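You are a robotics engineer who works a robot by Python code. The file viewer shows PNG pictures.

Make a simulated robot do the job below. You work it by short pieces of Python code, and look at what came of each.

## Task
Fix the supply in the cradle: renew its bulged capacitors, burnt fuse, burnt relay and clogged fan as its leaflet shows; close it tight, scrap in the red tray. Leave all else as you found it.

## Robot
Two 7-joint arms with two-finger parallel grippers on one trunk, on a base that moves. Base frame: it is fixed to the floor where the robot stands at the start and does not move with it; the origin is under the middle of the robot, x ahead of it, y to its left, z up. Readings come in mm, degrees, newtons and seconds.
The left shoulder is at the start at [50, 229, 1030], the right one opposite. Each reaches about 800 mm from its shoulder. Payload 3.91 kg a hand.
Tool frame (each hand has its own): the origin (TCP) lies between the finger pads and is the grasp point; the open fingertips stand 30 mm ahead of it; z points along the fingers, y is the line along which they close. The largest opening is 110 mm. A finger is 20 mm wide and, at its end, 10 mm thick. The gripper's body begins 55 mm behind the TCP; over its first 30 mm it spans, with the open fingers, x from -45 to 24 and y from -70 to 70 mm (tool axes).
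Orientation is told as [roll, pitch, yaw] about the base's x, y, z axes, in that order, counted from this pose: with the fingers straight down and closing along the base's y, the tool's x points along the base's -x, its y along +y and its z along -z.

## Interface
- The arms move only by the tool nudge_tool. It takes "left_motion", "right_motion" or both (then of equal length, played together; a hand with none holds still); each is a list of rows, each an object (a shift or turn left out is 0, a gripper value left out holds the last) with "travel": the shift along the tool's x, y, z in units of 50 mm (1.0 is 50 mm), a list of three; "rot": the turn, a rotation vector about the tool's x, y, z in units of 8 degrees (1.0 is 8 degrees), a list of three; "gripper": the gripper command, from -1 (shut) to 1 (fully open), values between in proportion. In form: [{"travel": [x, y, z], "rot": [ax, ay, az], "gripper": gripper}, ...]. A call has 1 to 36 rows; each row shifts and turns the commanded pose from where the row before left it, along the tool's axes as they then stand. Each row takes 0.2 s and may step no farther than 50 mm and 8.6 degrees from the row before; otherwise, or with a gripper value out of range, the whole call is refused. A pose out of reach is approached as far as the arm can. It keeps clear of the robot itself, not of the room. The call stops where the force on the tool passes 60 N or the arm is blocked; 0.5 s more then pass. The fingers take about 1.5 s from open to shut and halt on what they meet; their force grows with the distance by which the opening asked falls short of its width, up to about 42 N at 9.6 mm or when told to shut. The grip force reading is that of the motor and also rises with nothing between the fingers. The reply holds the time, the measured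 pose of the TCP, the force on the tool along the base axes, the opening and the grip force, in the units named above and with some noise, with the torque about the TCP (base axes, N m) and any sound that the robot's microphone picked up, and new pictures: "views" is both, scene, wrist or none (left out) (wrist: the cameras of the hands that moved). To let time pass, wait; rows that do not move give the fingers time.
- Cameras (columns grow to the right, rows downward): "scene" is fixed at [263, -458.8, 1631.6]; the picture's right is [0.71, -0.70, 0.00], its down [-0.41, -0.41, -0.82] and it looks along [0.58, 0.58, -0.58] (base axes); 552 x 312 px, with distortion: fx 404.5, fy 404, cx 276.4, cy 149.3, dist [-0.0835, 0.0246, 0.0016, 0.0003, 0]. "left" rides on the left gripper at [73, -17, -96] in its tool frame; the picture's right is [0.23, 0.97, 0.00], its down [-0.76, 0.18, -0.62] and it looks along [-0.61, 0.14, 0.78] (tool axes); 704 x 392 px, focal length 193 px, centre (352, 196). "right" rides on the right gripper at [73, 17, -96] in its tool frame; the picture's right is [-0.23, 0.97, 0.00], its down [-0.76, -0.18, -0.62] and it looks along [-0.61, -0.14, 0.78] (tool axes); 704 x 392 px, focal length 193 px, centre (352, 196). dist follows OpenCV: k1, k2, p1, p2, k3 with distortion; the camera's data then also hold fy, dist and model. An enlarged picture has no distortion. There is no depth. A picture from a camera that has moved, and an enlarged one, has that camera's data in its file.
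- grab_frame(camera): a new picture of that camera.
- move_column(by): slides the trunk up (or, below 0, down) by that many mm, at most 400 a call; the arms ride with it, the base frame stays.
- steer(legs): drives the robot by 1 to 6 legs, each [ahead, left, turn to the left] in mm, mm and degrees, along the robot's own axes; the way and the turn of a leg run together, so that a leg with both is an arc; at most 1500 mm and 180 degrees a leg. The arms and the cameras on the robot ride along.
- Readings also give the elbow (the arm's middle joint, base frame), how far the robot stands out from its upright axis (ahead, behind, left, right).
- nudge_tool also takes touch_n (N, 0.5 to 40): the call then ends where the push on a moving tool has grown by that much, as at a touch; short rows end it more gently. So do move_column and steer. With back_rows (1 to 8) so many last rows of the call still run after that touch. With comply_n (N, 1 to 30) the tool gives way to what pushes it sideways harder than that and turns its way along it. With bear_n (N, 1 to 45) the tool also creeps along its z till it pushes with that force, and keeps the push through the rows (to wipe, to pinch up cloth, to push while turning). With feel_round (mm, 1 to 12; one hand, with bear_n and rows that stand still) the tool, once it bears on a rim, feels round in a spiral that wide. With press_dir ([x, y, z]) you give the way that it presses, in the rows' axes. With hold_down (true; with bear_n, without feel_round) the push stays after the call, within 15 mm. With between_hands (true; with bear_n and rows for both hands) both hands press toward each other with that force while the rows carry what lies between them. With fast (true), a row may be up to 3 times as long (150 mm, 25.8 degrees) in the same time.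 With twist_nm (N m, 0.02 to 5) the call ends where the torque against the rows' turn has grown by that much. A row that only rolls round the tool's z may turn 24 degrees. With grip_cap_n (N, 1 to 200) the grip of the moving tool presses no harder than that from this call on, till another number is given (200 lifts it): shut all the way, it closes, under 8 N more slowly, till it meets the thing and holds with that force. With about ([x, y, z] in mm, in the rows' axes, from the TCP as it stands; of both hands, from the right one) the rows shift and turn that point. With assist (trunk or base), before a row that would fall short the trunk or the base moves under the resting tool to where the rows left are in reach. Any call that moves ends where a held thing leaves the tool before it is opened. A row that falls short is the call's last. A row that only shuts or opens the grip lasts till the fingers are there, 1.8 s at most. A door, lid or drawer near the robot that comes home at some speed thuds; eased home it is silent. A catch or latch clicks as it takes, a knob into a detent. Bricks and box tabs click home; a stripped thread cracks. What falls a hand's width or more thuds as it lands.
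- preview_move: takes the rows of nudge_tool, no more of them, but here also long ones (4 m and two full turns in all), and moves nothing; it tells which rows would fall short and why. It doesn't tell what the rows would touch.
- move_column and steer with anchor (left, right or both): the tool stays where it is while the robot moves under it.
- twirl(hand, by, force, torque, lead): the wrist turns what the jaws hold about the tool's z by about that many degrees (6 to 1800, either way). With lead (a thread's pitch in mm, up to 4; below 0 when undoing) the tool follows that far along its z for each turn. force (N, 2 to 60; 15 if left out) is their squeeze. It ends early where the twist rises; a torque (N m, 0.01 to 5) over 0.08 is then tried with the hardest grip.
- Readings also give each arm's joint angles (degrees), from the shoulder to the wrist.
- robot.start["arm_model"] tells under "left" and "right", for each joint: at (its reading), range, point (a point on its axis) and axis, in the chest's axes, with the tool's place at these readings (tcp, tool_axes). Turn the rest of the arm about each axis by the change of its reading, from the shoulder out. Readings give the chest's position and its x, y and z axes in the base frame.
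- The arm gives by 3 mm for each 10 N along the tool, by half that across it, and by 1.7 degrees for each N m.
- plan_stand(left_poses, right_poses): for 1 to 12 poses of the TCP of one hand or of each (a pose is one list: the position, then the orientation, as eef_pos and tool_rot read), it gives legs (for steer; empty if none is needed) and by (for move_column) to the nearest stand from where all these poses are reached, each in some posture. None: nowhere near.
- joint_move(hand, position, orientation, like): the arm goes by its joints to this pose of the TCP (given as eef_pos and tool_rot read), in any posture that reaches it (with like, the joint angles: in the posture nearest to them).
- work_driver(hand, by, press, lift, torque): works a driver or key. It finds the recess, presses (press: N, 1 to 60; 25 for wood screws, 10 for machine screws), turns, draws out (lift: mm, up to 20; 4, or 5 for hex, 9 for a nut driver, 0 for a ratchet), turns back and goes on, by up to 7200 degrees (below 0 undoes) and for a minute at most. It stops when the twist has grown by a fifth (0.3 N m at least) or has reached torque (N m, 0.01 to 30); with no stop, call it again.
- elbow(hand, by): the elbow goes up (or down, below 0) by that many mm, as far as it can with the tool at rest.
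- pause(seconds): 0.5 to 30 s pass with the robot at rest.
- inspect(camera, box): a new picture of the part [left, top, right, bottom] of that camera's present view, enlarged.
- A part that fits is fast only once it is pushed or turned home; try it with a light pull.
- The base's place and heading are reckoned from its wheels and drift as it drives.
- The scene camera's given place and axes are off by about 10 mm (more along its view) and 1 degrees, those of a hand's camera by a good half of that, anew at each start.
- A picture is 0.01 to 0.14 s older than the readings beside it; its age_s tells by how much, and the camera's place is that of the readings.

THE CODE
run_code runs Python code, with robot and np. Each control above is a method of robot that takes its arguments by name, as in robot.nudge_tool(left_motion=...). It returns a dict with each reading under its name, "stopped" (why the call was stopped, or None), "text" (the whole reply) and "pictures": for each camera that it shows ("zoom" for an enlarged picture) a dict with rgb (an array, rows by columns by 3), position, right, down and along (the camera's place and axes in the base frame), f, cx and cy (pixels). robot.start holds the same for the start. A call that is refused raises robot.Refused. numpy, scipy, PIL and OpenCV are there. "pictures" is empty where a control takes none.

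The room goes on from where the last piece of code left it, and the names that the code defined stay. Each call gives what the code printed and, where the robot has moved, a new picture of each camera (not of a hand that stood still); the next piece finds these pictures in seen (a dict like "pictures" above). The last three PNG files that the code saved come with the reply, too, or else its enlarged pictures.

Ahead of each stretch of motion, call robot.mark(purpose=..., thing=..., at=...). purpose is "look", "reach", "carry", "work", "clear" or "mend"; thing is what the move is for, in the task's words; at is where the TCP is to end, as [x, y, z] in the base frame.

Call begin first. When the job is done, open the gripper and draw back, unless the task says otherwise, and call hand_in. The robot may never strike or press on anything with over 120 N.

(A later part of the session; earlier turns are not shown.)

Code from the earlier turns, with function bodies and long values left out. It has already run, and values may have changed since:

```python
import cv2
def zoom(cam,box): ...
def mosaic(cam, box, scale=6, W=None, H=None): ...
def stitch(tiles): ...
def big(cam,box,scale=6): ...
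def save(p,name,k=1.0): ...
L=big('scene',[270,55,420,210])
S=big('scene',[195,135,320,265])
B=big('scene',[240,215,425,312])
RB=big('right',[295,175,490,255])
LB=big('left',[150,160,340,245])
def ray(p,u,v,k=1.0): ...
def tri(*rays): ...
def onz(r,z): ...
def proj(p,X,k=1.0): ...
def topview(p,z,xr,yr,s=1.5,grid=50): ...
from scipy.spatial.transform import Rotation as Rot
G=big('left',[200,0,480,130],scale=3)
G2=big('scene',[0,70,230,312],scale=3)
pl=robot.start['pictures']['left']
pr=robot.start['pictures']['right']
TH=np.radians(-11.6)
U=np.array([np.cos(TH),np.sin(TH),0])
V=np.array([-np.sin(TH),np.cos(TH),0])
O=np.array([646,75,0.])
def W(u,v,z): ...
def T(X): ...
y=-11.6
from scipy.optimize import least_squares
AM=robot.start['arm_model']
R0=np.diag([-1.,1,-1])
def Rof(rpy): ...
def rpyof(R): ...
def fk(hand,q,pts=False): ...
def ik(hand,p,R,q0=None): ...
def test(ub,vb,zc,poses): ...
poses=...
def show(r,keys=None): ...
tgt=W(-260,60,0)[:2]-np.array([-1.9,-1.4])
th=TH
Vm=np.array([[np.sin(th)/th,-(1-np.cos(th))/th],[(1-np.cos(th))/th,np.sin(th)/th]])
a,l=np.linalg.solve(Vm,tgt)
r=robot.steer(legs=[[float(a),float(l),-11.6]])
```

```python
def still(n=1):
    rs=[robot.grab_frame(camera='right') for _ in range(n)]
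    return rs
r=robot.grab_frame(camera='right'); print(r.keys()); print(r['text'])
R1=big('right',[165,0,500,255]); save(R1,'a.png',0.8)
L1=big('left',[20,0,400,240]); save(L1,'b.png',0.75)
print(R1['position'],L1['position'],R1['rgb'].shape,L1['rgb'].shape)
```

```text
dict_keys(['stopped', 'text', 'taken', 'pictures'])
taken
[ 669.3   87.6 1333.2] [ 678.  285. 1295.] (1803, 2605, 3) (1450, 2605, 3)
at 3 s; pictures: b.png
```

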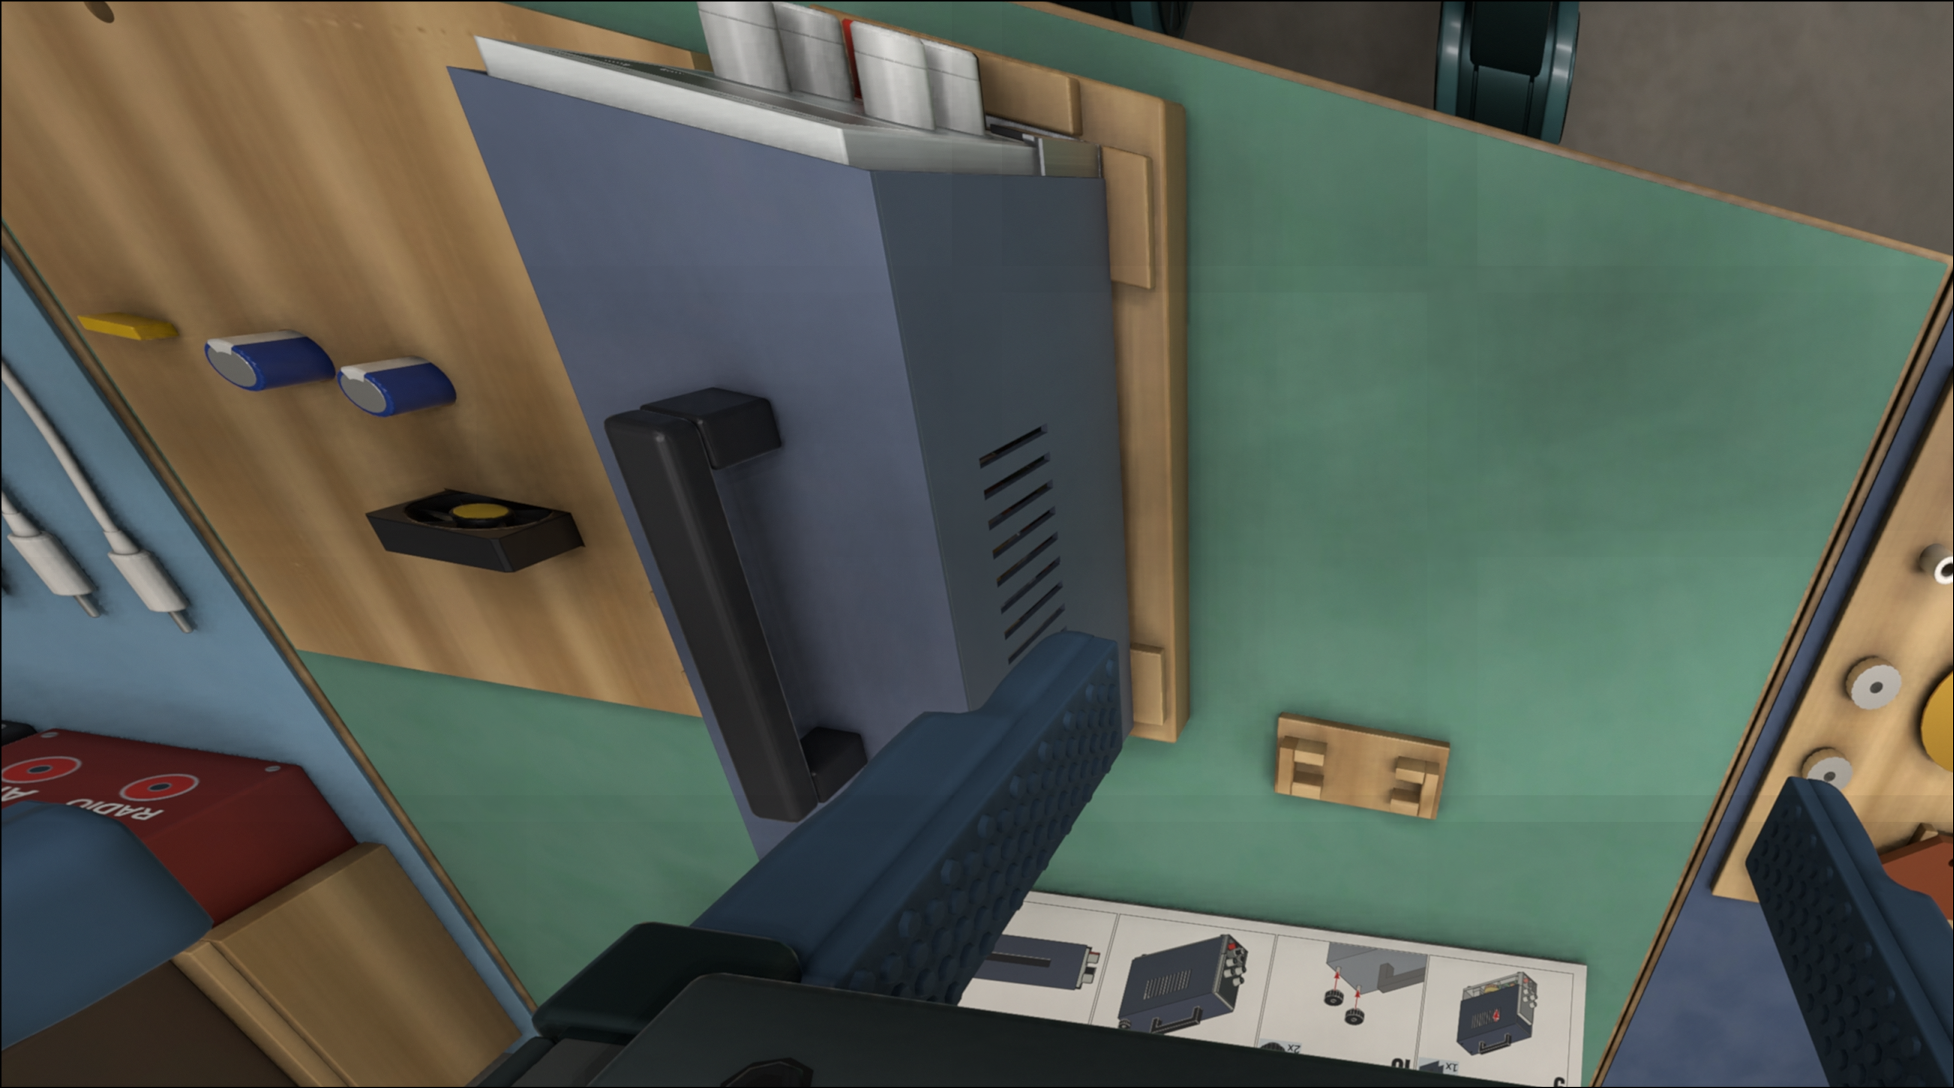

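View /workdir/runs/start0/a.png

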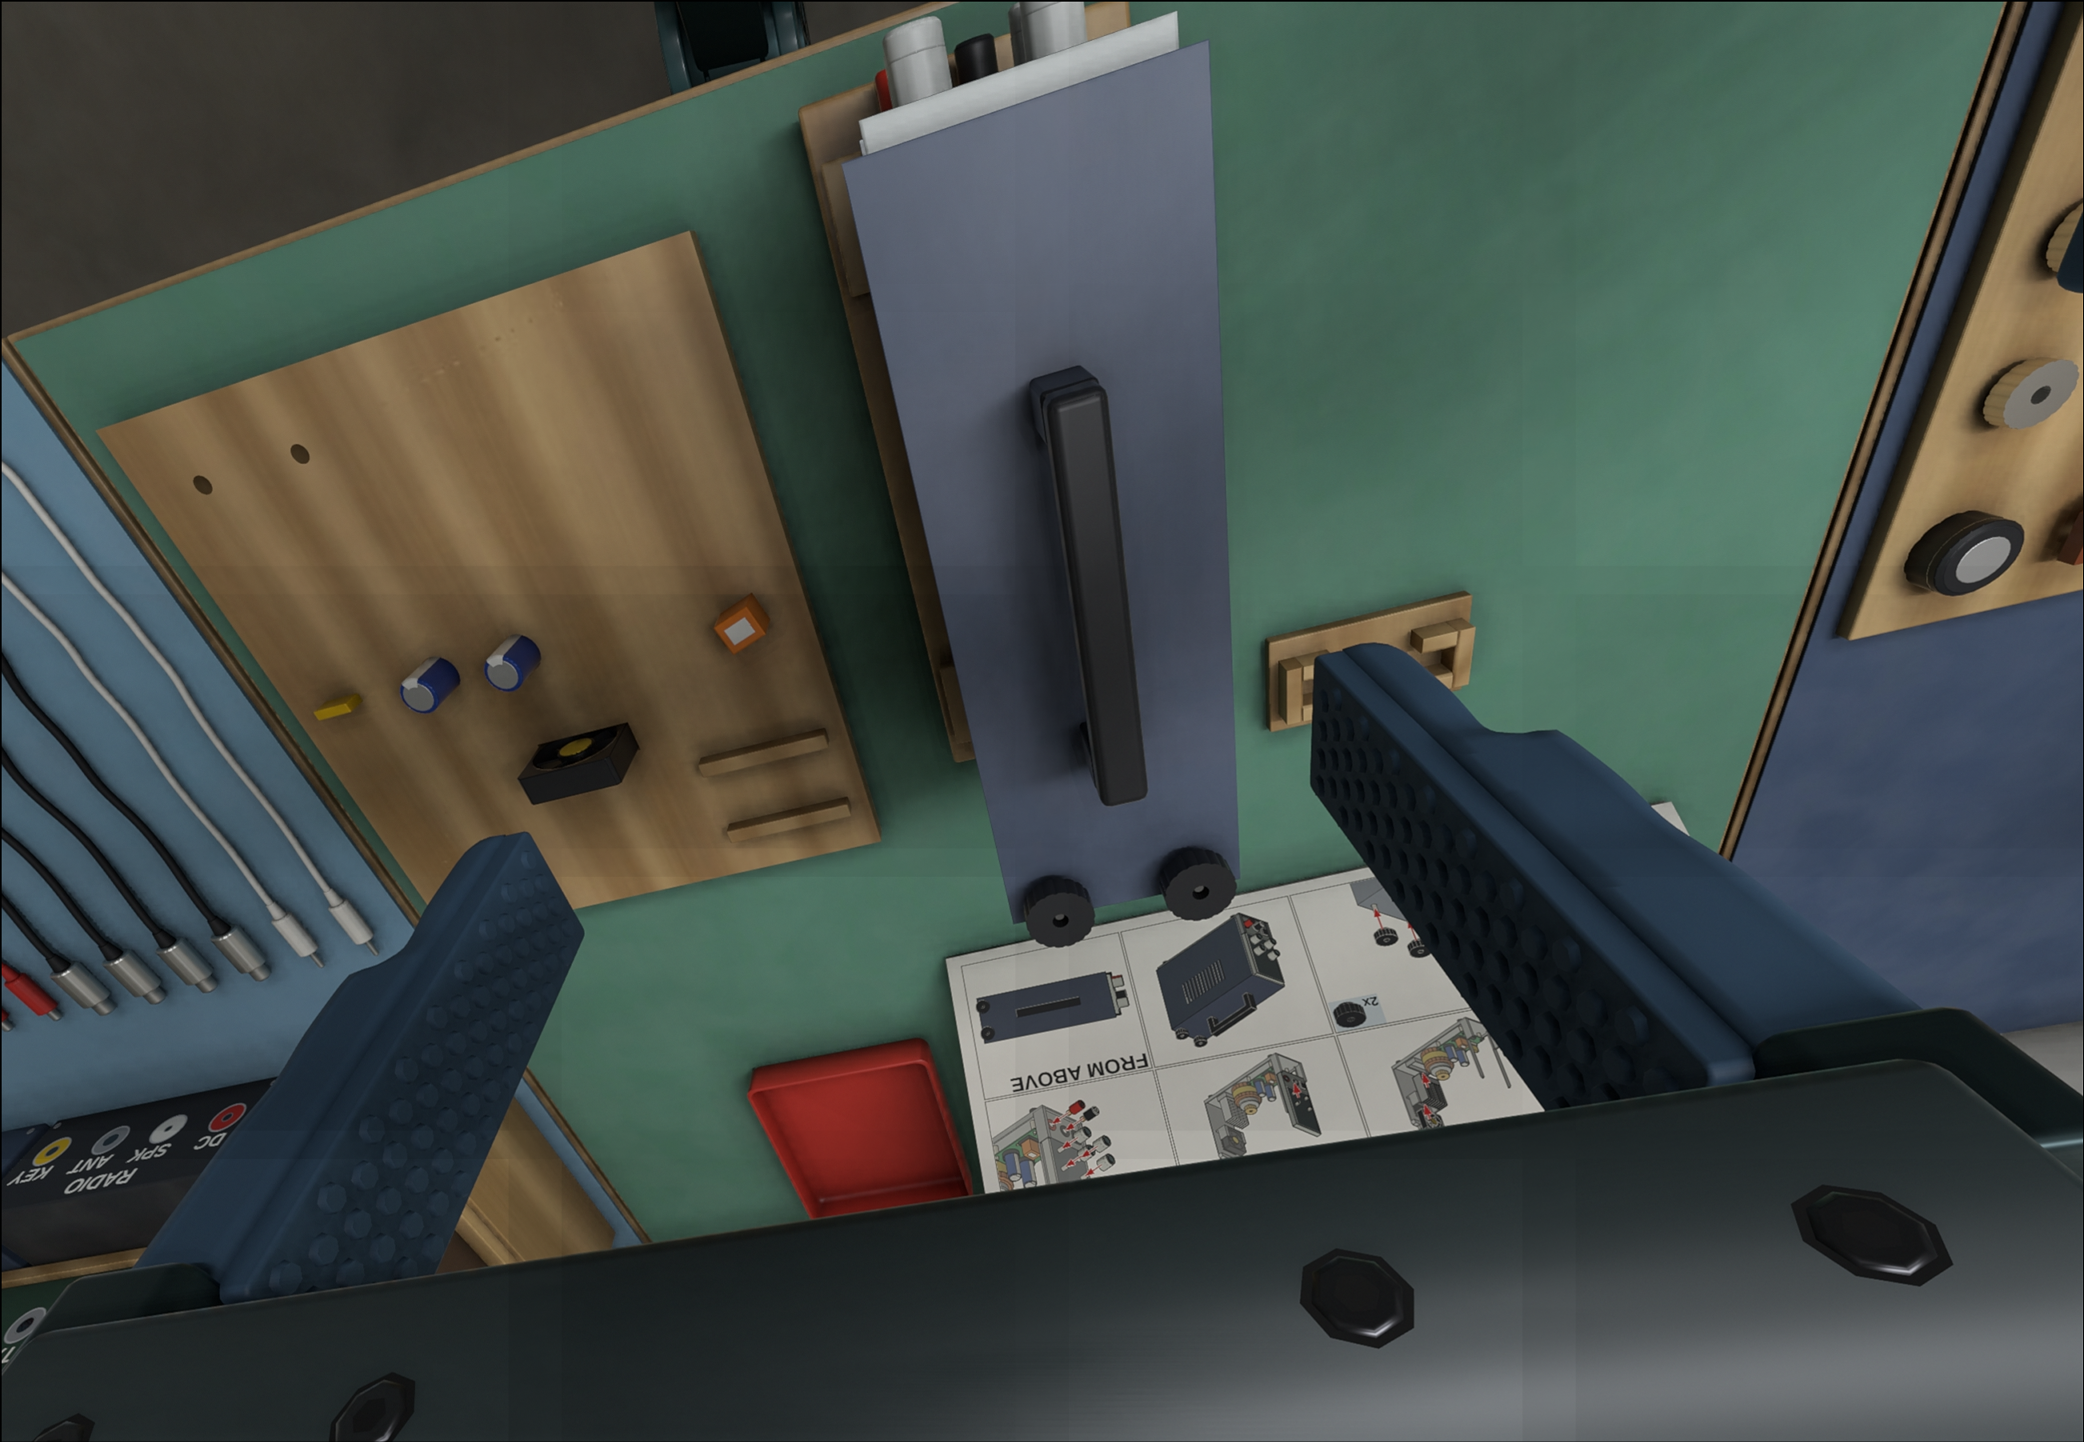

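```python
ps=[robot.grab_frame(camera='right')['pictures']['right'] for _ in range(6)]
for p in ps: print(p['position'],p['along']*1000,p['right']*1000)
ts=mosaic('right',[165,0,400,100])
for p in ts: print(p['position'],p['along']*1000,p['f'],p['cx'],p['cy'])
r=robot.preview_move(right_motion=[{"travel":[0,0,0]}]); print(r.keys()); print(r['text'])
```

```text
[ 669.3   87.6 1333.2] [ 567.  -260.3 -781.5] [417.4 908.7   0.1]
[ 669.3   87.6 1333.2] [ 567.  -260.3 -781.5] [417.4 908.7   0.1]
[ 669.3   87.6 1333.2] [ 567.  -260.3 -781.5] [417.4 908.7   0.1]
[ 669.3   87.6 1333.2] [ 567.  -260.3 -781.5] [417.4 908.7   0.1]
[ 669.3   87.6 1333.2] [ 567.  -260.3 -781.5] [417.4 908.7   0.1]
[ 669.3   87.6 1333.2] [ 567.  -260.3 -781.5] [417.4 908.7   0.1]
[ 669.3   87.6 1333.2] [ 567.  -260.3 -781.5] 1157.8 1122.3 1176.3
[ 669.3   87.6 1333.2] [ 567.  -260.3 -781.5] 1157.8 1122.3 823.5
[ 669.3   87.6 1333.2] [ 567.  -260.3 -781.5] 1157.8 488.5 1176.3
[ 669.3   87.6 1333.2] [ 567.  -260.3 -781.5] 1157.8 488.5 823.5
[ 669.3   87.6 1333.2] [ 567.  -260.3 -781.5] 1157.8 -145.2 1176.3
[ 669.3   87.6 1333.2] [ 567.  -260.3 -781.5] 1157.8 -145.2 823.5
dict_keys(['stopped', 'text', 'every row is in reach', 'pictures'])
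every row is in reach
at 3 s; pictures: scene, 100_zoom.png, 101_zoom.png, 102_zoom.png
```

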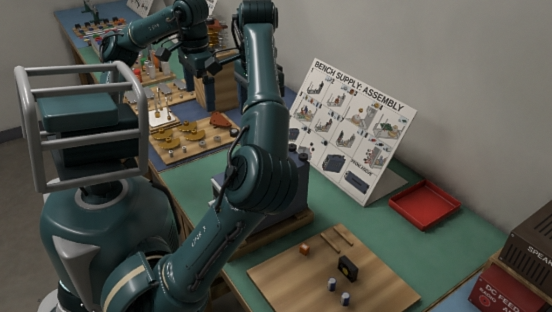

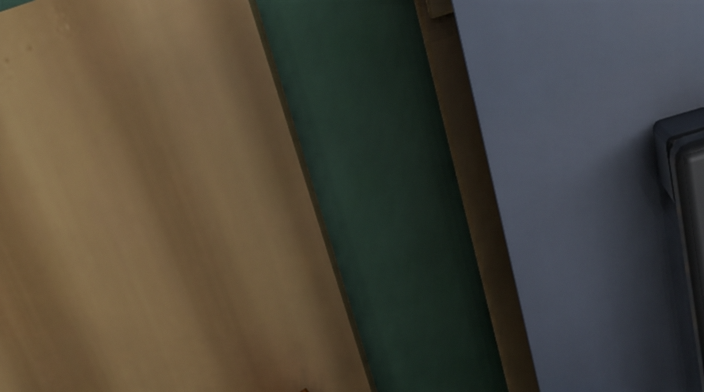

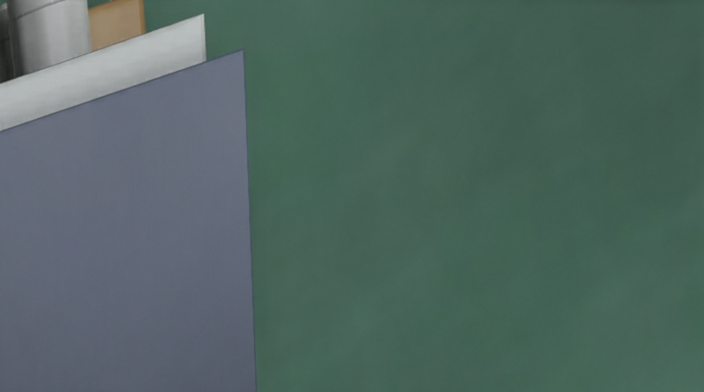

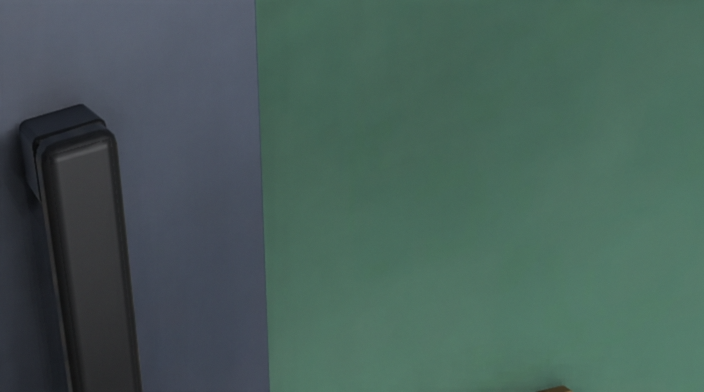

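```python
def fkw(r,hand):
    p,R=fk(hand,r[hand+'_joint angles']); C=np.array(r['chest axes']).T
    return C@p+np.array(r['chest position']),C@R
for i in range(4):
    r=robot.pause(seconds=0.5); p=robot.grab_frame(camera='right')['pictures']['right']
    print(r['right_eef_pos'],r['right_tool_rot'],p['position'],p['along']*1000,fkw(r,'right')[0],r['right_joint angles'],r['chest position'],r['robot x, y, heading'])
save(np.zeros((8,8,3),np.uint8),'n.png')
```

```text
[738.5, 57.1, 1236.7] [0.0, 0.1, -11.7] [ 669.5   87.5 1333.2] [ 567.1 -260.3 -781.5] [ 737.39   56.59 1237.1 ] [148.0, 16.7, -97.7, 70.9, -38.1, 115.2, -117.4] [413.0, 194.2, 1029.6] [414.2, 194.2, -11.5]
[738.5, 57.1, 1236.7] [0.1, 0.1, -11.7] [ 669.6   87.5 1333.2] [ 567.  -260.2 -781.5] [ 737.39   56.59 1237.1 ] [148.0, 16.7, -97.7, 70.9, -38.1, 115.2, -117.4] [413.0, 194.2, 1029.6] [414.2, 194.2, -11.5]
[738.5, 57.1, 1236.7] [0.1, 0.1, -11.7] [ 669.6   87.5 1333.2] [ 567.  -260.2 -781.5] [ 737.39   56.59 1237.1 ] [148.0, 16.7, -97.7, 70.9, -38.1, 115.2, -117.4] [413.0, 194.2, 1029.6] [414.2, 194.2, -11.5]
[738.5, 57.1, 1236.7] [0.0, 0.1, -11.7] [ 669.6   87.5 1333.2] [ 567.  -260.3 -781.5] [ 737.39   56.59 1237.1 ] [148.0, 16.7, -97.7, 70.9, -38.1, 115.2, -117.4] [413.0, 194.2, 1029.6] [414.2, 194.2, -11.5]
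at 5 s; pictures: scene, n.png
```

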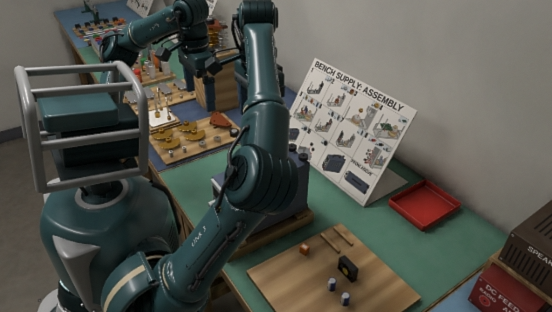

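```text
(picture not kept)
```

```python
VIEWS={};OBS=[];TOBS=[]
def addview(name,p,cam,epoch=1):
    VIEWS[name]=dict(p=p,cam=cam,epoch=epoch)
def obs(view,k,d,sig=1.5,off=(0,0)):
    for n,(u,v) in d.items():
        OBS[:]=[o for o in OBS if not(o[0]==view and o[1]==n)]
        OBS.append((view,n,(u+.5)/k-.5+off[0],(v+.5)/k-.5+off[1],sig/k))
def camR(p):
    M=np.array([p['right'],p['down'],p['along']]).T; u,s,vt=np.linalg.svd(M); return u@vt
CAL={'right':np.zeros(6),'left':np.zeros(6),'scene':np.zeros(6),'drift':np.zeros(3)}
PTS={};VN={}
def rv(w): return cv2.Rodrigues(np.array(w,float))[0]
def campose(p,cam,cal=None,vn=None,epoch=1):
    cal=cal or CAL
    R=camR(p);t=np.array(p['position'],float)
    if vn is not None: t=t+vn[:3]; R=rv(np.radians(vn[3:]))@R
    c=cal[cam]; t=t+R@c[:3]; R=R@rv(np.radians(c[3:]))
    if epoch==0 and cam!='scene':
        d=cal['drift'];Rz=rv([0,0,np.radians(d[2])]); t=Rz@t+[d[0],d[1],0];R=Rz@R
    return t,R
def fixed(p,cam,name=None):
    v=VIEWS.get(name); t,R=campose(p,cam,None,VN.get(name),v['epoch'] if v else 1)
    o=dict(p);o['position']=t;o['right'],o['down'],o['along']=R.T;return o
def FV(name): v=VIEWS[name]; return fixed(v['p'],v['cam'],name)
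EXTRA=[]
def BA(verbose=True):
    from collections import Counter
    cnt=Counter(o[1] for o in OBS); names=[n for n in cnt if cnt[n]>=2]
    ob=[o for o in OBS if o[1] in names]
    vs=[v for v in VIEWS if VIEWS[v]['cam']!='scene' and any(o[0]==v for o in ob)]
    for n in names:
        if n not in PTS: PTS[n]=tri(*[ray(FV(o[0]),o[2],o[3]) for o in ob if o[1]==n])[0]
    x0=np.r_[CAL['right'],CAL['left'],CAL['scene'],CAL['drift'],np.concatenate([VN.get(v,np.zeros(6)) for v in vs]),np.concatenate([PTS[n] for n in names])]
    byv={}
    for o in ob: byv.setdefault(o[0],[]).append(o)
    idx={v:(np.array([names.index(o[1]) for o in l]),np.array([o[2:4] for o in l]),np.array([o[4] for o in l])) for v,l in byv.items()}
    def un(x):
        cal={'right':x[:6],'left':x[6:12],'scene':x[12:18],'drift':x[18:21]}
        vn={v:x[21+6*i:27+6*i] for i,v in enumerate(vs)}
        return cal,vn,x[21+6*len(vs):].reshape(-1,3)
    def f(x,det=False):
        cal,vn,P=un(x);res=[];D={}
        for v,(ii,uv,sg) in idx.items():
            w=VIEWS[v];p=w['p'];t,R=campose(p,w['cam'],cal,vn.get(v),w['epoch'])
            c=(P[ii]-t)@R; e=c[:,:2]/c[:,2:]*p['f']+[p['cx'],p['cy']]-uv
            D[v]=e; e=e/sg[:,None]; e=e/(1+(e**2).sum(1,keepdims=True)/9)**.25
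            res.append(e.ravel())
        if det: return D
        sh=np.array([4,4,4,.6,.6,.6])
        res+=[cal['right']/sh,cal['left']/sh,cal['scene']/[8,8,15,1,1,1],cal['drift']/[8,8,.7]]
        res+=[vn[v]/[.8,.8,.8,.06,.06,.06] for v in vs]
        Pd=dict(zip(names,P))
        for g in EXTRA: res.append(np.atleast_1d(g(cal,Pd)))
        return np.concatenate(res)
    s=least_squares(f,x0,x_scale='jac',max_nfev=40)
    cal,vn,P=un(s.x);CAL.update(cal);VN.update(vn);PTS.update(dict(zip(names,P)))
    cov=np.linalg.inv(s.jac.T@s.jac);sd=np.sqrt(np.diag(cov))
    global SD; SD=dict(zip(names,sd[21+6*len(vs):].reshape(-1,3)))
    if verbose:
        print('cost',round(s.cost,1),'n',len(s.fun))
        for i,k in enumerate(['right','left','scene']): print(k,CAL[k],'+-',sd[6*i:6*i+6])
        print('drift',CAL['drift'])
        D=f(s.x,True)
        for v in D:
            bad=[(o[1],e.round(1).tolist()) for o,e in zip(byv[v],D[v]) if np.linalg.norm(e)>2.5*o[4]]
            if bad: print(' ',v,bad)
def pts(*ns):
    for n in ns or PTS: print(n,T(PTS[n]),SD.get(n))
for n,p,c,e in [('RB',RB,'right',0),('LB',LB,'left',0),('S',S,'scene',0),('B',B,'scene',0),('L',L,'scene',0),('R1',R1,'right',1),('L1',L1,'left',1)]: addview(n,p,c,e)
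obs('RB',1.2,dict(bFL=(767,115),bFR=(94,142),bBR=(195,564),h1=(176,197),h2=(294,192),cap1=(425,403),cap2=(326,406),hub=(449,451),rel=(677,403),red=(1038,137),blk=(1110,134),crT=(918,86)))
obs('LB',1.0,dict(bFL=(738,231),bFR=(62,51),h1=(150,128),red=(900,340),blk=(955,356),crT=(843,270)))
obs('B',1.0,dict(bFL=(41,338),bBL=(606,46),bBR=(1102,506),cap1=(558,397),cap2=(641,487),hub=(636,341),rel=(391,190)))
obs('S',1.2,dict(bFL=(374,985),bBL=(1050,633),rel=(794,804),red=(181,737),blk=(146,686),crT=(233,872),cFR=(247,441),cFL=(128,300),cBR=(831,199),nutR=(786,148),nutL=(703,80),pFL=(120,321)))
obs('L',1.3,dict(lfR=(733,1199),lfL=(55,660)),2.5)
obs('R1',.8,dict(bFL=(691,231),bFR=(97,431),bBL=(880,841),h1=(203,485),h2=(300,454),cFR=(843,165),cFL=(1210,40),cBR=(1013,923),pFR=(860,120),pFL=(1177,11),nutR=(1061,918),nutL=(1200,890),cap1=(504,675),cap2=(420,697),hub=(575,747),rel=(739,632),lfR=(946,957),stFL=(1471,599),stFR=(1266,641),fanBL=(618,785),fanBR=(533,804)))
obs('L1',.75,dict(bBR=(297,650),cFR=(447,67),cFL=(871,170),pFR=(475,36),pFL=(843,128),cap1=(363,395),cap2=(232,368),hub=(481,512),lfL=(1586,965),stFL=(1449,747),stFR=(1278,718),fanBL=(513,572),fanBR=(386,551)))
BA();pts()
save(np.zeros((8,8,3),np.uint8),'n.png')
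```

```text
cost 34.8 n 191
right [-3.17 -0.1   6.41  0.34 -0.56  0.35] +- [2.92 2.86 2.88 0.27 0.32 0.32]
left [ 5.1  -1.42 -5.39 -0.32 -0.42  0.53] +- [3.25 3.02 2.96 0.25 0.37 0.34]
scene [ 9.73 -8.23 -1.37  0.11 -0.18 -0.96] +- [5.51 5.25 9.62 0.32 0.35 0.34]
drift [8.88 3.44 0.09]
  LB [('bFL', [-3.6, 13.9])]
bFL [ 10.66 -67.7  878.35] [3.33 4.34 6.22]
bFR [  14.04 -339.69  881.86] [4.02 6.25 6.7 ]
bBR [ 296.06 -335.82  883.26] [4.85 6.92 7.24]
h1 [  43.26 -310.33  882.34] [3.89 6.04 6.67]
h2 [  42.55 -260.69  882.07] [3.73 5.62 6.57]
cap1 [ 146.17 -209.49  907.98] [3.68 5.32 6.25]
cap2 [ 146.7  -254.04  908.19] [3.77 5.67 6.34]
hub [ 193.41 -199.06  895.74] [3.9  5.4  6.49]
rel [153.94 -95.78 903.97] [3.62 4.6  6.22]
red [-12.01  17.14 927.33] [3.38 3.96 5.75]
blk [-12.42  42.79 927.72] [3.42 3.95 5.8 ]
crT [-12.36 -16.74 895.38] [3.43 4.13 6.09]
bBL [292.21 -64.44 882.25] [4.83 4.87 7.02]
cFR [  12.49    1.98 1055.03] [2.96 3.46 4.25]
cFL [  11.18   83.08 1054.4 ] [2.95 3.34 4.35]
cBR [ 231.43    4.62 1058.24] [4.01 3.84 4.72]
nutR [ 223.81   21.49 1071.29] [3.96 3.73 4.59]
nutL [ 222.4    68.55 1071.83] [4.1  3.64 4.7 ]
pFL [   5.18   77.34 1051.96] [2.95 3.34 4.35]
lfR [391.87 -46.82 873.95] [6.12 5.14 7.65]
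lfL [371.73 365.96 877.27] [8.21 5.99 9.22]
pFR [   6.11    7.67 1052.28] [2.97 3.45 4.31]
stFL [230.84 245.02 873.3 ] [4.97 4.67 7.64]
stFR [230.84 149.95 873.04] [4.6  4.33 7.33]
fanBL [ 210.03 -179.09  913.72] [4.01 5.59 6.63]
fanBR [ 208.5  -223.21  918.42] [4.05 5.97 6.68]
at 5 s; pictures: n.png
```

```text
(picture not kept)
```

```python
OBS[:]=[o for o in OBS if not((o[0]=='LB' and o[1]=='bFL') or o[1] in('fanBR','fanBL'))]
def level(names,s=0.2):
    def g(cal,P):
        z=np.array([P[n][2] for n in names if n in P]); return (z-z.mean())/s if len(z) else 0
    return g
EXTRA[:]=[level(['bFL','bFR','bBL','bBR','h1','h2']),level(['cFR','cFL','cBR','cBL'],.3),level(['cap1','cap2']),level(['stFL','stFR']),level(['pFL','pFR'])]
BA()
d=(PTS['cBR']-PTS['cFR'])+(PTS['bBL']-PTS['bFL'])+(PTS['bBR']-PTS['bFR'])
TH=np.arctan2(d[1],d[0]);print(np.degrees(TH))
U=np.array([np.cos(TH),np.sin(TH),0]);V=np.array([-np.sin(TH),np.cos(TH),0]);O=(PTS['cFR']+PTS['cFL'])/2*[1,1,0]
RT=np.array([U,V,[0,0,1]]).T
pts()
f1=FV('R1');f2=FV('L1')
print('handle',T(tri(ray(f1,1077,400,.8),ray(f2,635,425,.75))[0]),T(tri(ray(f1,1124,800,.8),ray(f2,772,815,.75))[0]))
print('table L edge',T(onz(ray(f2,1945,265,.75),871)),T(onz(ray(f2,1600,1070,.75),871)),'robot',T([413,194.2,0]))
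# tool pose from the nominal camera pose
MOUNT={'right':np.array([73,17,-96.]),'left':np.array([73,-17,-96.])}
def RC(hand):
    s=1 if hand=='right' else -1
    al=np.array([-73,-17*s,96.]);al=np.array([-0.6076,-0.1415*s,0.7815]);al/=np.linalg.norm(al)
    ri=np.array([-17*s,73,0.]);ri/=np.linalg.norm(ri); return np.array([ri,np.cross(al,ri),al]).T
def toolpose(p,hand):
    R=camR(p)@RC(hand).T; return np.array(p['position'])-R@MOUNT[hand],R
for h,p in(('right',R1),('left',L1)):
    t,R=toolpose(p,h);print(t,rpyof(R),r[h+'_eef_pos'],r[h+'_tool_rot'])
def Rt(roll=0,pitch=0,yaw=0): return RT@Rof([roll,pitch,yaw])
def G(mm): return float(np.clip(mm/55-1,-1,1))
CMD={}
def sync(r,hand): CMD[hand]=[np.array(r[hand+'_eef_pos'],float),Rof(r[hand+'_tool_rot'])]
sync(r,'right');sync(r,'left')
def path(hand,wps,step=38,rstep=7,blend=30,n=None,start=None):
    p0,Ra=start or CMD[hand]
    P=[p0];Rs=[Ra]
    for w in wps:
        P.append(W(*w[0]));Rs.append(w[1] if len(w)>1 and w[1] is not None else Rs[-1])
    dp=[];dr=[]
    for i in range(len(P)-1):
        rvv=Rot.from_matrix(Rs[i].T@Rs[i+1]).as_rotvec()
        m=max(2,int(max(np.linalg.norm(P[i+1]-P[i]),np.degrees(np.linalg.norm(rvv))*step/rstep)))
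        for s in np.arange(m)/m: dp.append(P[i]+(P[i+1]-P[i])*s);dr.append(Rs[i]@rv(rvv*s))
    dp.append(P[-1]);dr.append(Rs[-1]);dp=np.array(dp)
    if len(wps)>1 and blend:
        sm=dp.copy()
        for i in range(len(dp)):
            h=int(min(blend,i,len(dp)-1-i)); sm[i]=dp[i-h:i+h+1].mean(0)
        dp=sm
    ds=[max(np.linalg.norm(dp[i+1]-dp[i])/step,np.degrees(np.linalg.norm(cv2.Rodrigues(dr[i].T@dr[i+1])[0]))/rstep,1e-6) for i in range(len(dp)-1)]
    cs=np.r_[0,np.cumsum(ds)];tot=cs[-1]
    N=n or (int(np.ceil(tot+1.2)) if tot>0.3 else 1)
    w=np.ones(N)
    if N>=3: w[0]=.5;w[-1]=.3
    if N>=6: w[-2]=.75
    if n is None and w.max()/w.sum()*tot>1.15: return path(hand,wps,step,rstep,blend,N+1,start)
    ss=np.cumsum(w)/w.sum()*tot;out=[]
    for s in ss:
        x=np.interp(s,cs,np.arange(len(cs)));i=min(int(x),len(dp)-2);a=x-i
        out.append((dp[i]*(1-a)+dp[i+1]*a,dr[i]@rv(cv2.Rodrigues(dr[i].T@dr[i+1])[0].ravel()*a)))
    return out
def rows_of(hand,poses,grip=None,gfrom=0,start=None):
    p,R=start or CMD[hand];rows=[]
    for i,(q,Q) in enumerate(poses):
        row={'travel':[float(x) for x in R.T@(q-p)/50],'rot':[float(x) for x in np.degrees(Rot.from_matrix(R.T@Q).as_rotvec())/8]}
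        if grip is not None and i>=gfrom: row['gripper']=G(grip)
        rows.append(row);p,R=q,Q
    return rows
LAST={}
def rep(r,hand):
    LAST['r']=r
    p=np.array(r[hand+'_eef_pos']);R=Rof(r[hand+'_tool_rot'])
    extra=[l for l in r['text'].split('\n') if not l.startswith(('time','left_','right_','trunk','robot x','stands','chest'))]
    print(hand,'t',r['time'],'pos',T(p).round(1),'rpy',rpyof(RT.T@R).round(1),'err',(T(p)-T(CMD[hand][0])).round(1),'F',(RT.T@np.array(r[hand+'_force'])).round(1),'M',(RT.T@np.array(r[hand+'_torque'])).round(2),'open',r[hand+'_opening'],'ff',r[hand+'_finger_force'],'q',np.round(r[hand+'_joint angles']).astype(int).tolist(),'stop:',r['stopped'],extra)
def go(hand,wps,grip=None,gfrom=0,step=38,rstep=7,blend=30,n=None,hold=0,pre=False,**kw):
    poses=path(hand,wps,step,rstep,blend,n);poses+=[poses[-1]]*hold
    rows=rows_of(hand,poses,grip,gfrom)
    if pre: print(len(rows),robot.preview_move(**{hand+'_motion':rows})['text']);return
    r=robot.nudge_tool(**{hand+'_motion':rows},**kw)
    CMD[hand]=[poses[-1][0].copy(),poses[-1][1].copy()]
    rep(r,hand)
    if r['stopped']: sync(r,hand)
    return r
def mark(purpose,thing,at): robot.mark(purpose=purpose,thing=thing,at=[round(float(x),1) for x in W(*at)])
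def here(hand): return T(CMD[hand][0])
print(here('right'),here('left'))
save(np.zeros((8,8,3),np.uint8),'n.png')
```

```text
cost 22.6 n 196
right [-3.47 -0.88  7.51  0.64 -0.2   0.55] +- [2.89 2.82 2.83 0.15 0.24 0.28]
left [ 5.22 -0.44 -6.27 -0.09  0.11  0.8 ] +- [3.25 2.93 2.9  0.18 0.25 0.27]
scene [ 8.76 -8.59 -0.95  0.02 -0.19 -0.59] +- [5.36 4.49 9.51 0.22 0.32 0.23]
drift [8.05 4.07 0.  ]
-10.827544229202234
bFL [  -3.34 -109.15  875.61] [3.09 3.45 6.02]
bFR [  -3.26 -382.11  875.61] [3.81 5.68 6.03]
bBR [ 280.16 -382.13  875.63] [4.8  6.45 6.03]
h1 [  26.64 -353.25  875.65] [3.68 5.46 6.03]
h2 [  26.6  -303.41  875.66] [3.53 4.98 6.03]
cap1 [ 130.94 -253.21  902.78] [3.57 4.71 5.67]
cap2 [ 130.89 -297.83  902.75] [3.66 5.12 5.67]
hub [ 178.53 -243.38  890.19] [3.81 4.79 5.84]
rel [ 140.43 -139.2   899.26] [3.52 3.88 5.77]
red [-24.36 -23.41 924.08] [3.15 3.14 5.62]
blk [-24.31   2.41 924.5 ] [3.19 3.14 5.66]
crT [-25.4  -57.23 891.79] [3.17 3.23 5.95]
bBL [ 280.51 -109.37  875.64] [4.67 4.21 6.03]
cFR [   0.15  -40.54 1053.6 ] [2.88 2.99 4.16]
cFL [  -0.15   40.54 1053.54] [2.87 2.88 4.18]
cBR [ 220.75  -40.31 1053.73] [3.96 3.46 4.18]
nutR [ 212.83  -23.7  1067.83] [3.94 3.37 4.19]
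nutL [ 212.35   23.71 1068.29] [4.07 3.26 4.26]
pFL [  -6.26   34.88 1050.94] [2.86 2.88 4.2 ]
lfR [381.48 -92.98 866.41] [6.01 4.49 6.6 ]
lfL [369.15 323.91 869.7 ] [7.83 5.17 7.89]
pFR [  -6.17  -34.76 1050.94] [2.88 2.99 4.2 ]
stFL [221.72 202.37 870.65] [4.73 3.83 6.67]
stFR [220.06 106.66 870.64] [4.44 3.41 6.67]
fanBL [ 196.14 -226.26  913.72] None
fanBR [ 194.02 -270.36  918.42] None
handle [  53.03   -0.36 1088.8 ] [ 156.65   -0.8  1090.2 ]
table L edge [-39.61 359.44 871.  ] [474.   364.42 871.  ] robot [-262.7    28.95    0.  ]
[ 737.42   56.33 1237.2 ] [  0.01  -0.   -11.56] [738.5, 57.1, 1236.7] [0.0, 0.1, -11.7]
[ 752.9   287.13 1198.98] [ -0.07  -0.   -11.4 ] [751.9, 288.7, 1199.4] [-0.1, 0.0, -11.5]
[  82.76  -44.56 1236.7 ] [  52.41  185.43 1199.4 ]
at 5 s; pictures: n.png
```

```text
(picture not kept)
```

```python
mark("reach","right thumb nut of the cover",(212.8,-23.7,1125))
r=robot.move_column(by=130,anchor='both'); rep(r,'right');rep(r,'left')
r=go('right',[((200,-25,1170),Rt()),((212.8,-23.7,1130),Rt())],grip=40,hold=2)
R2=big('right',[250,60,460,240]); addview('R2',R2,'right'); save(R2,'a.png',0.8)
print(T(toolpose(R2,'right')[0]),proj(fixed(R2,'right'),PTS['nutR'],.8),proj(fixed(R2,'right'),PTS['nutL'],.8))
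```

```text
right t 7.6 pos [  80.1  -44.5 1237.4] rpy [ 0.   0.1 -0.9] err [-2.7  0.1  0.7] F [ 0.2 -0.1 -0.1] M [ 0.04 -0.02  0.01] open 109.6 ff 0.0 q [142, 26, -102, 98, -43, 96, -110] stop: None []
left t 7.6 pos [  52.6  185.  1198.7] rpy [ 0.   0.  -0.7] err [ 0.2 -0.5 -0.7] F [-0.9  0.  -0.5] M [-0.03 -0.01 -0.01] open 110.0 ff 0.0 q [139, 45, -99, 116, -48, 98, -109] stop: None []
right t 9.2 pos [ 211.   -23.9 1130.8] rpy [ 0.2 -0.1  0.2] err [-1.8 -0.2  0.8] F [-0.6 -0.6  0.6] M [ 0.01 -0.02  0.  ] open 39.9 ff 0.1 q [124, 16, -110, 81, -56, 86, -122] stop: None ["right joints allow a turn about the tool's z of: [310.0, -50.0]"]
[ 213.45  -24.43 1129.85] [512.11 436.62] [787.13 373.14]
at 9 s; pictures: scene, right, a.png
```

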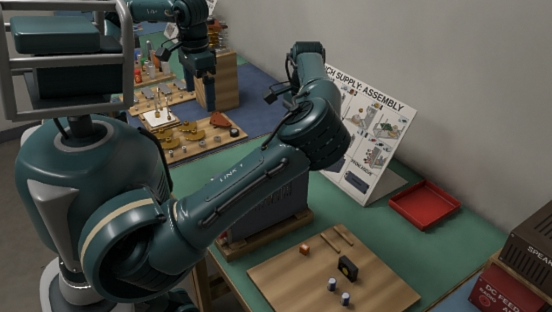

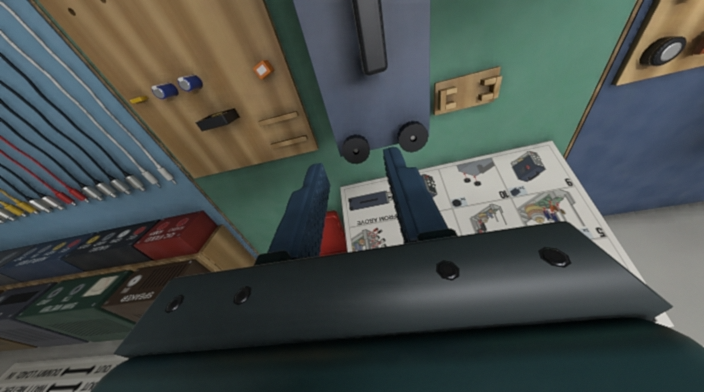

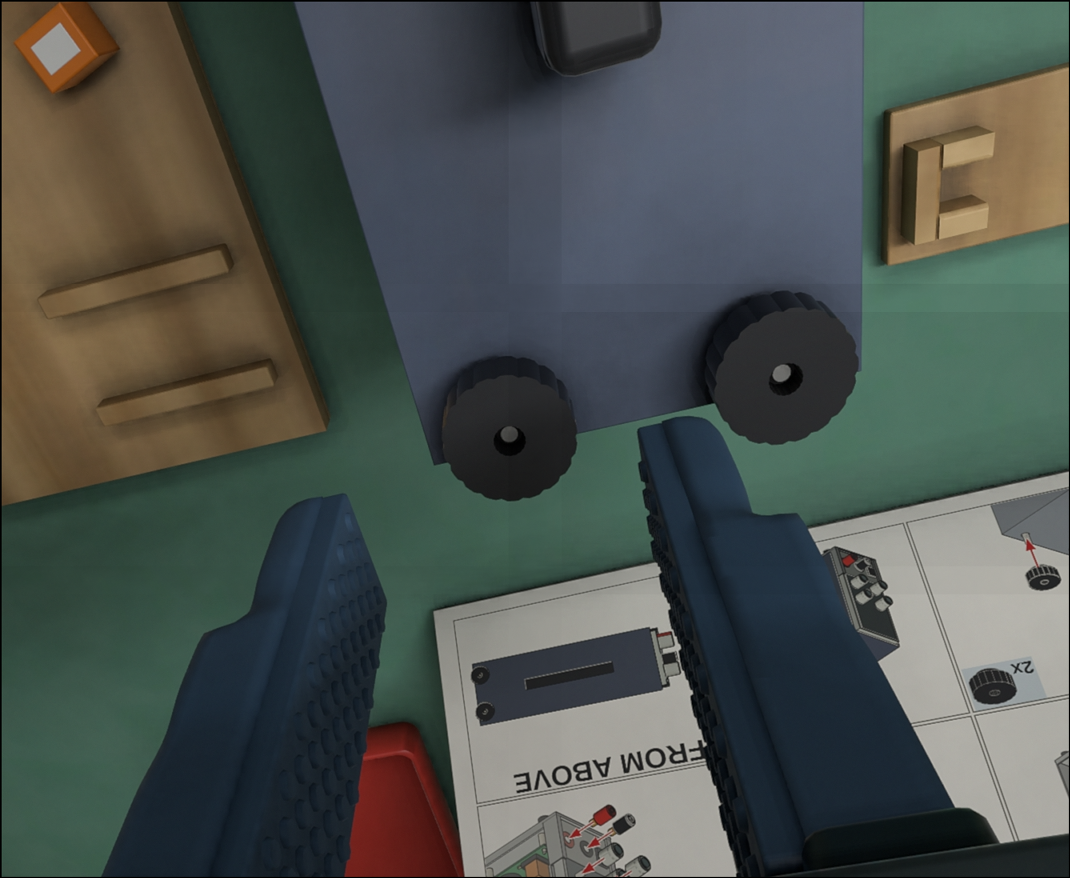

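```python
import inspect as _i
XP=dict(xa=9.,dy=1.,zt=30.)
def BA(verbose=True):
    global SD
    from collections import Counter
    from scipy.sparse import lil_matrix
    cnt=Counter(o[1] for o in OBS); names=[n for n in cnt if cnt[n]>=2]
    ob=[o for o in OBS if o[1] in names]
    vs=[v for v in VIEWS if VIEWS[v]['cam']!='scene' and any(o[0]==v for o in ob)]
    for n in names:
        if n not in PTS: PTS[n]=tri(*[ray(FV(o[0]),o[2],o[3]) for o in ob if o[1]==n])[0]
    xk=list(XP);nx=21+len(xk)
    x0=np.r_[CAL['right'],CAL['left'],CAL['scene'],CAL['drift'],[XP[k] for k in xk],np.concatenate([VN.get(v,np.zeros(6)) for v in vs]),np.concatenate([PTS[n] for n in names])]
    byv={}
    for o in ob: byv.setdefault(o[0],[]).append(o)
    idx={v:(np.array([names.index(o[1]) for o in l]),np.array([o[2:4] for o in l]),np.array([o[4] for o in l])) for v,l in byv.items()}
    RR={v:camR(VIEWS[v]['p']) for v in byv}
    def un(x):
        cal={'right':x[:6],'left':x[6:12],'scene':x[12:18],'drift':x[18:21],'xp':dict(zip(xk,x[21:nx]))}
        vn={v:x[nx+6*i:nx+6+6*i] for i,v in enumerate(vs)}
        return cal,vn,x[nx+6*len(vs):].reshape(-1,3)
    def f(x,det=False):
        cal,vn,P=un(x);res=[];D={}
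        for v,(ii,uv,sg) in idx.items():
            w=VIEWS[v];p=w['p'];t,R=campose(p,w['cam'],cal,vn.get(v),w['epoch'])
            c=(P[ii]-t)@R; e=c[:,:2]/c[:,2:]*p['f']+[p['cx'],p['cy']]-uv
            D[v]=e; e=e/sg[:,None]; e=e/(1+(e**2).sum(1,keepdims=True)/9)**.25
            res.append(e.ravel())
        if det: return D
        sh=np.array([4,4,4,.6,.6,.6])
        res+=[cal['right']/sh,cal['left']/sh,cal['scene']/[8,8,15,1,1,1],cal['drift']/[8,8,.7]]
        res+=[vn[v]/[.8,.8,.8,.08,.08,.08] for v in vs]
        Pd=dict(zip(names,P))
        for g in EXTRA: res.append(np.atleast_1d(g(cal,Pd)))
        return np.concatenate(res)
    s=least_squares(f,x0,x_scale='jac',max_nfev=25,ftol=1e-5)
    cal,vn,P=un(s.x);XP.update(cal['xp']);CAL.update(cal);VN.update(vn);PTS.update(dict(zip(names,P)))
    cov=np.linalg.inv(s.jac.T@s.jac);sd=np.sqrt(np.diag(cov))
    SD=dict(zip(names,sd[nx+6*len(vs):].reshape(-1,3)))
    if verbose:
        print('cost',round(s.cost,1),'n',len(s.fun),{k:round(float(v),2) for k,v in XP.items()})
        for i,k in enumerate(['right','left']): print(k,CAL[k],'+-',sd[6*i:6*i+6])
        D=f(s.x,True)
        for v in D:
            bad=[(o[1],e.round(1).tolist()) for o,e in zip(byv[v],D[v]) if np.linalg.norm(e)>2.5*o[4]]
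            if bad: print(' ',v,bad)
RCc={h:RC(h) for h in('left','right')}
def camtool(hand,cal=None):
    c=(cal or CAL)[hand]; return MOUNT[hand]+RCc[hand]@c[:3],RCc[hand]@rv(np.radians(c[3:]))
def toolview(p,hand):
    t,R=camtool(hand);o=dict(p);o['position']=t;o['right'],o['down'],o['along']=R.T;return o
def tobs(p,hand,k,opening,d):
    for (sx,sy),(u,v) in d.items(): TOBS.append((hand,sx,sy,opening,((u+.5)/k-.5-p['cx'])/p['f'],((v+.5)/k-.5-p['cy'])/p['f']))
def tipres(cal,P):
    x=cal['xp'];res=[(x['xa']-9)/1.5,(x['dy']-1)/1.5,(x['zt']-30)/1.0]
    ct={h:camtool(h,cal) for h in('left','right')}
    for hand,sx,sy,op,a,b in TOBS:
        t,R=ct[hand];c=(np.array([sx*x['xa'],sy*(op/2+x['dy']),x['zt']])-t)@R
        res+=[(c[0]/c[2]-a)*1158/3.5,(c[1]/c[2]-b)*1158/3.5]
    return np.array(res)
EXTRA.append(tipres)
tobs(R1,'right',.8,109.6,{(1,1):(1316,657),(-1,1):(1311,788),(1,-1):(527,832),(-1,-1):(584,932)})
tobs(R2,'right',.8,39.9,{(1,1):(639,428),(1,-1):(346,494),(-1,-1):(386,602)})
tobs(L1,'left',.75,110,{(1,-1):(1116,643),(1,1):(1790,778),(-1,1):(1746,862)})
obs('R2',.8,dict(nutR=(510,439),nutL=(786,377),cBR=(434,464),rel=(56,48),bBL=(326,431),lfR=(433,610),stFR=(890,111)))
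BA();print(tipres(CAL,None).round(1));pts('nutR','nutL','cBR','cFR','cFL','bFL')
def intool(name,X):
    v=VIEWS[name];t,R=campose(v['p'],v['cam'],None,VN.get(name));tc,Rc=camtool(v['cam']);return tc+Rc@R.T@(np.array(X)-t)
def tcpof(name):
    v=VIEWS[name];t,R=campose(v['p'],v['cam'],None,VN.get(name));tc,Rc=camtool(v['cam']);Rw=R@Rc.T;return t-Rw@tc,Rw
print(intool('R2',PTS['nutR']),T(tcpof('R2')[0]),camtool('right')[0],camtool('left')[0])
save(np.zeros((8,8,3),np.uint8),'n.png')
```

```text
cost 26.4 n 239 {'xa': 9.61, 'dy': 1.0, 'zt': 29.71}
right [-1.98  0.52 11.43  0.59 -0.14  0.39] +- [0.41 0.69 1.24 0.13 0.15 0.12]
left [ 4.93 -0.02 -2.69 -0.16  0.21  0.65] +- [0.49 0.76 1.27 0.15 0.15 0.13]
[ 0.4  0.  -0.3 -0.1  0.3 -0.1 -0.7  0.2 -0.1  0.2  0.2  0.4  0.3 -0.3 -0.  -0.   0.2  0.1  0.  -0.  -0.5 -0.1  0.4]
nutR [ 217.1   -23.19 1065.28] [1.18 0.75 1.86]
nutL [ 216.84   24.6  1065.4 ] [1.32 0.7  2.02]
cBR [ 225.29  -39.89 1051.05] [1.16 0.83 1.73]
cFR [   3.96  -40.39 1050.87] [0.8  0.76 1.71]
cFL [   3.43   40.82 1050.84] [0.77 0.67 1.72]
bFL [   0.72 -109.29  872.09] [1.05 1.11 2.41]
[-3.72  0.7  64.49] [ 213.28  -24.15 1129.76] [ 66.11  13.36 -87.39] [ 75.77 -12.58 -98.09]
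at 9 s; pictures: n.png
```

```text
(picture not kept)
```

```python
def rebase(name):
    t,R=tcpof(name);CMD[VIEWS[name]['cam']]=[t,R]
rebase('R2'); nR=T(PTS['nutR']); nL=T(PTS['nutL'])
mark("reach","right thumb nut of the cover",(nR[0],nR[1],nR[2]+21))
r=go('right',[((nR[0],nR[1],nR[2]+21),Rt())],grip=34,step=25,hold=1,touch_n=6)
R3=big('right',[300,110,440,215]); addview('R3',R3,'right'); save(R3,'a.png',0.8)
tv=toolview(R3,'right'); print(proj(tv,[0,0,21],.8),proj(fixed(R3,'right'),PTS['nutR'],.8))
```

```text
right t 11.5 pos [ 214.5  -22.5 1089.6] rpy [-0.2  0.3 -0.2] err [-2.6  0.7  3.3] F [-0.5 -1.1  0.7] M [-0.01 -0.01  0.02] open 34.0 ff 0.1 q [121, 15, -112, 83, -59, 82, -121] stop: None ["right joints allow a turn about the tool's z of: [310.0, -50.0]"]
[265.53 313.24] [249.25 307.29]
at 11 s; pictures: scene, right, a.png
```

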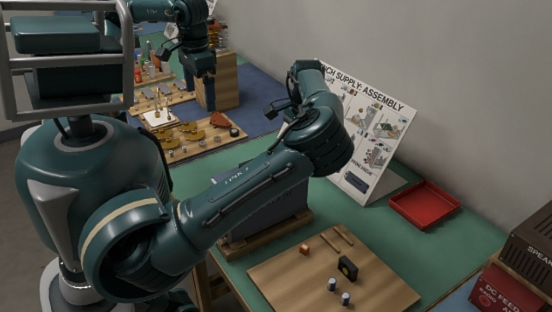

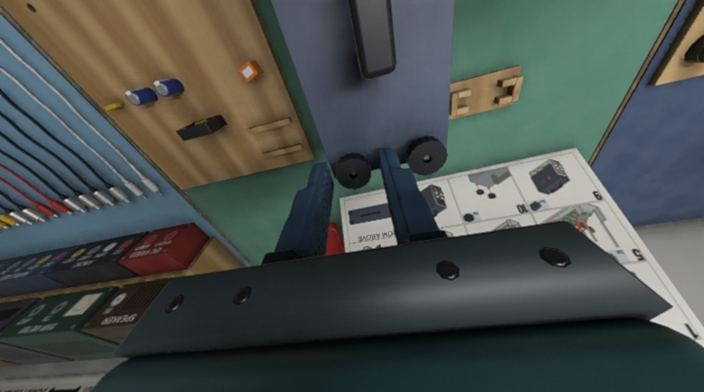

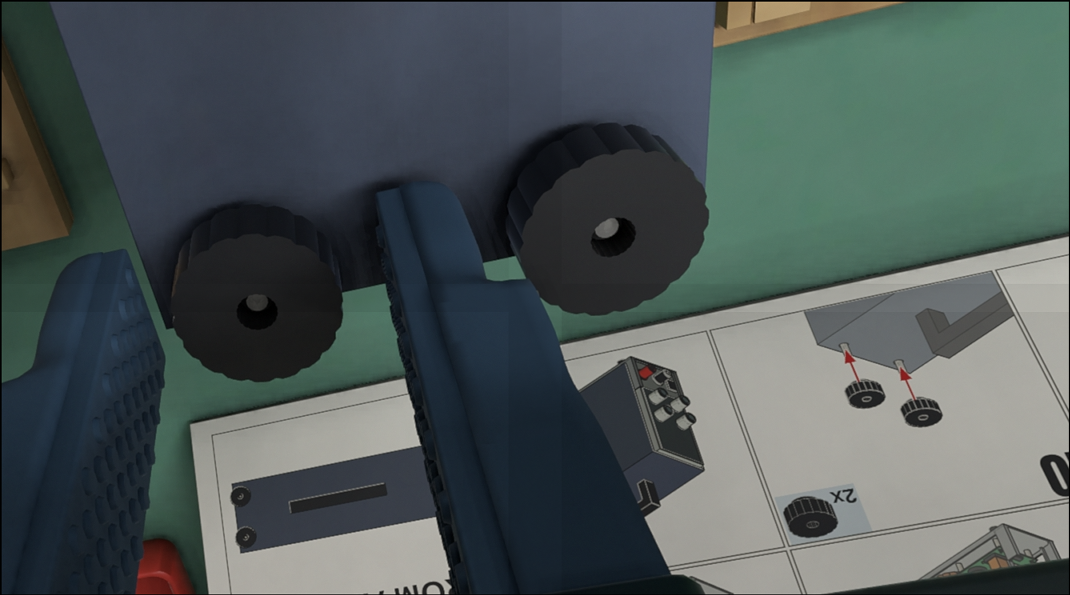

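```python
obs('R3',.8,dict(nutR=(257,312),nutL=(613,237),cBR=(167,329),bBL=(70,236),lfR=(190,424)))
tobs(R3,'right',.8,34.0,{(1,1):(377,194),(1,-1):(127,250),(-1,-1):(165,359)})
BA();pts('nutR','nutL','cBR')
for n in('R2','R3'):print(intool(n,PTS['nutR']),T(tcpof(n)[0]),VN[n])
save(np.zeros((8,8,3),np.uint8),'n.png')
```

```text
cost 27.8 n 261 {'xa': 9.58, 'dy': 0.85, 'zt': 29.67}
right [-2.09  0.39 11.77  0.55 -0.1   0.39] +- [0.38 0.68 1.11 0.13 0.14 0.12]
left [ 4.81 -0.13 -2.39 -0.19  0.25  0.64] +- [0.48 0.76 1.13 0.15 0.14 0.13]
nutR [ 217.5   -22.9  1065.25] [0.97 0.61 1.68]
nutL [ 217.27   24.95 1065.37] [1.15 0.57 1.88]
cBR [ 225.76  -39.54 1050.92] [0.94 0.68 1.57]
[-3.87  0.64 64.7 ] [ 213.53  -23.81 1129.94] [ 0.18  0.59  0.09 -0.02  0.    0.02]
[-0.52 -1.3  22.68] [ 217.09  -21.51 1087.92] [-0.5  -0.48 -0.32 -0.03  0.01 -0.  ]
at 11 s; pictures: n.png
```

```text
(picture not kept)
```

```python
rebase('R3'); nR=T(PTS['nutR']); nL=T(PTS['nutL'])
mark("work","undo the right thumb nut",(nR[0],nR[1],nR[2]+21.5))
r=go('right',[((nR[0],nR[1],nR[2]+21.5),Rt())],grip=30,n=1)
r=robot.twirl(hand='right',by=-720,force=20,torque=1.0,lead=-1.0); rep(r,'right')
R4=big('right',[300,110,440,215]); addview('R4',R4,'right'); save(R4,'a.png',0.8)
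```

```text
right t 12.2 pos [ 215.4  -24.3 1086.7] rpy [ 0.2 -0.1  0.3] err [-2.1 -1.4 -0. ] F [-0.6 -0.1  0.2] M [ 0.04 -0.02  0.02] open 30.0 ff 0.1 q [120, 16, -112, 84, -59, 82, -121] stop: None ["right joints allow a turn about the tool's z of: [310.0, -50.0]"]
right t 68.0 pos [ 216.8  -23.5 1088.9] rpy [ 0.6 -0.1  0.7] err [-0.7 -0.6  2.2] F [-0.2  0.2  0.1] M [-0.01 -0.    0.03] open 36.1 ff 0.0 q [100, 19, -83, 84, -81, 101, -115] stop: None ['fingers rolled: -720.0', 'strokes: 5']
at 68 s; pictures: scene, a.png
```

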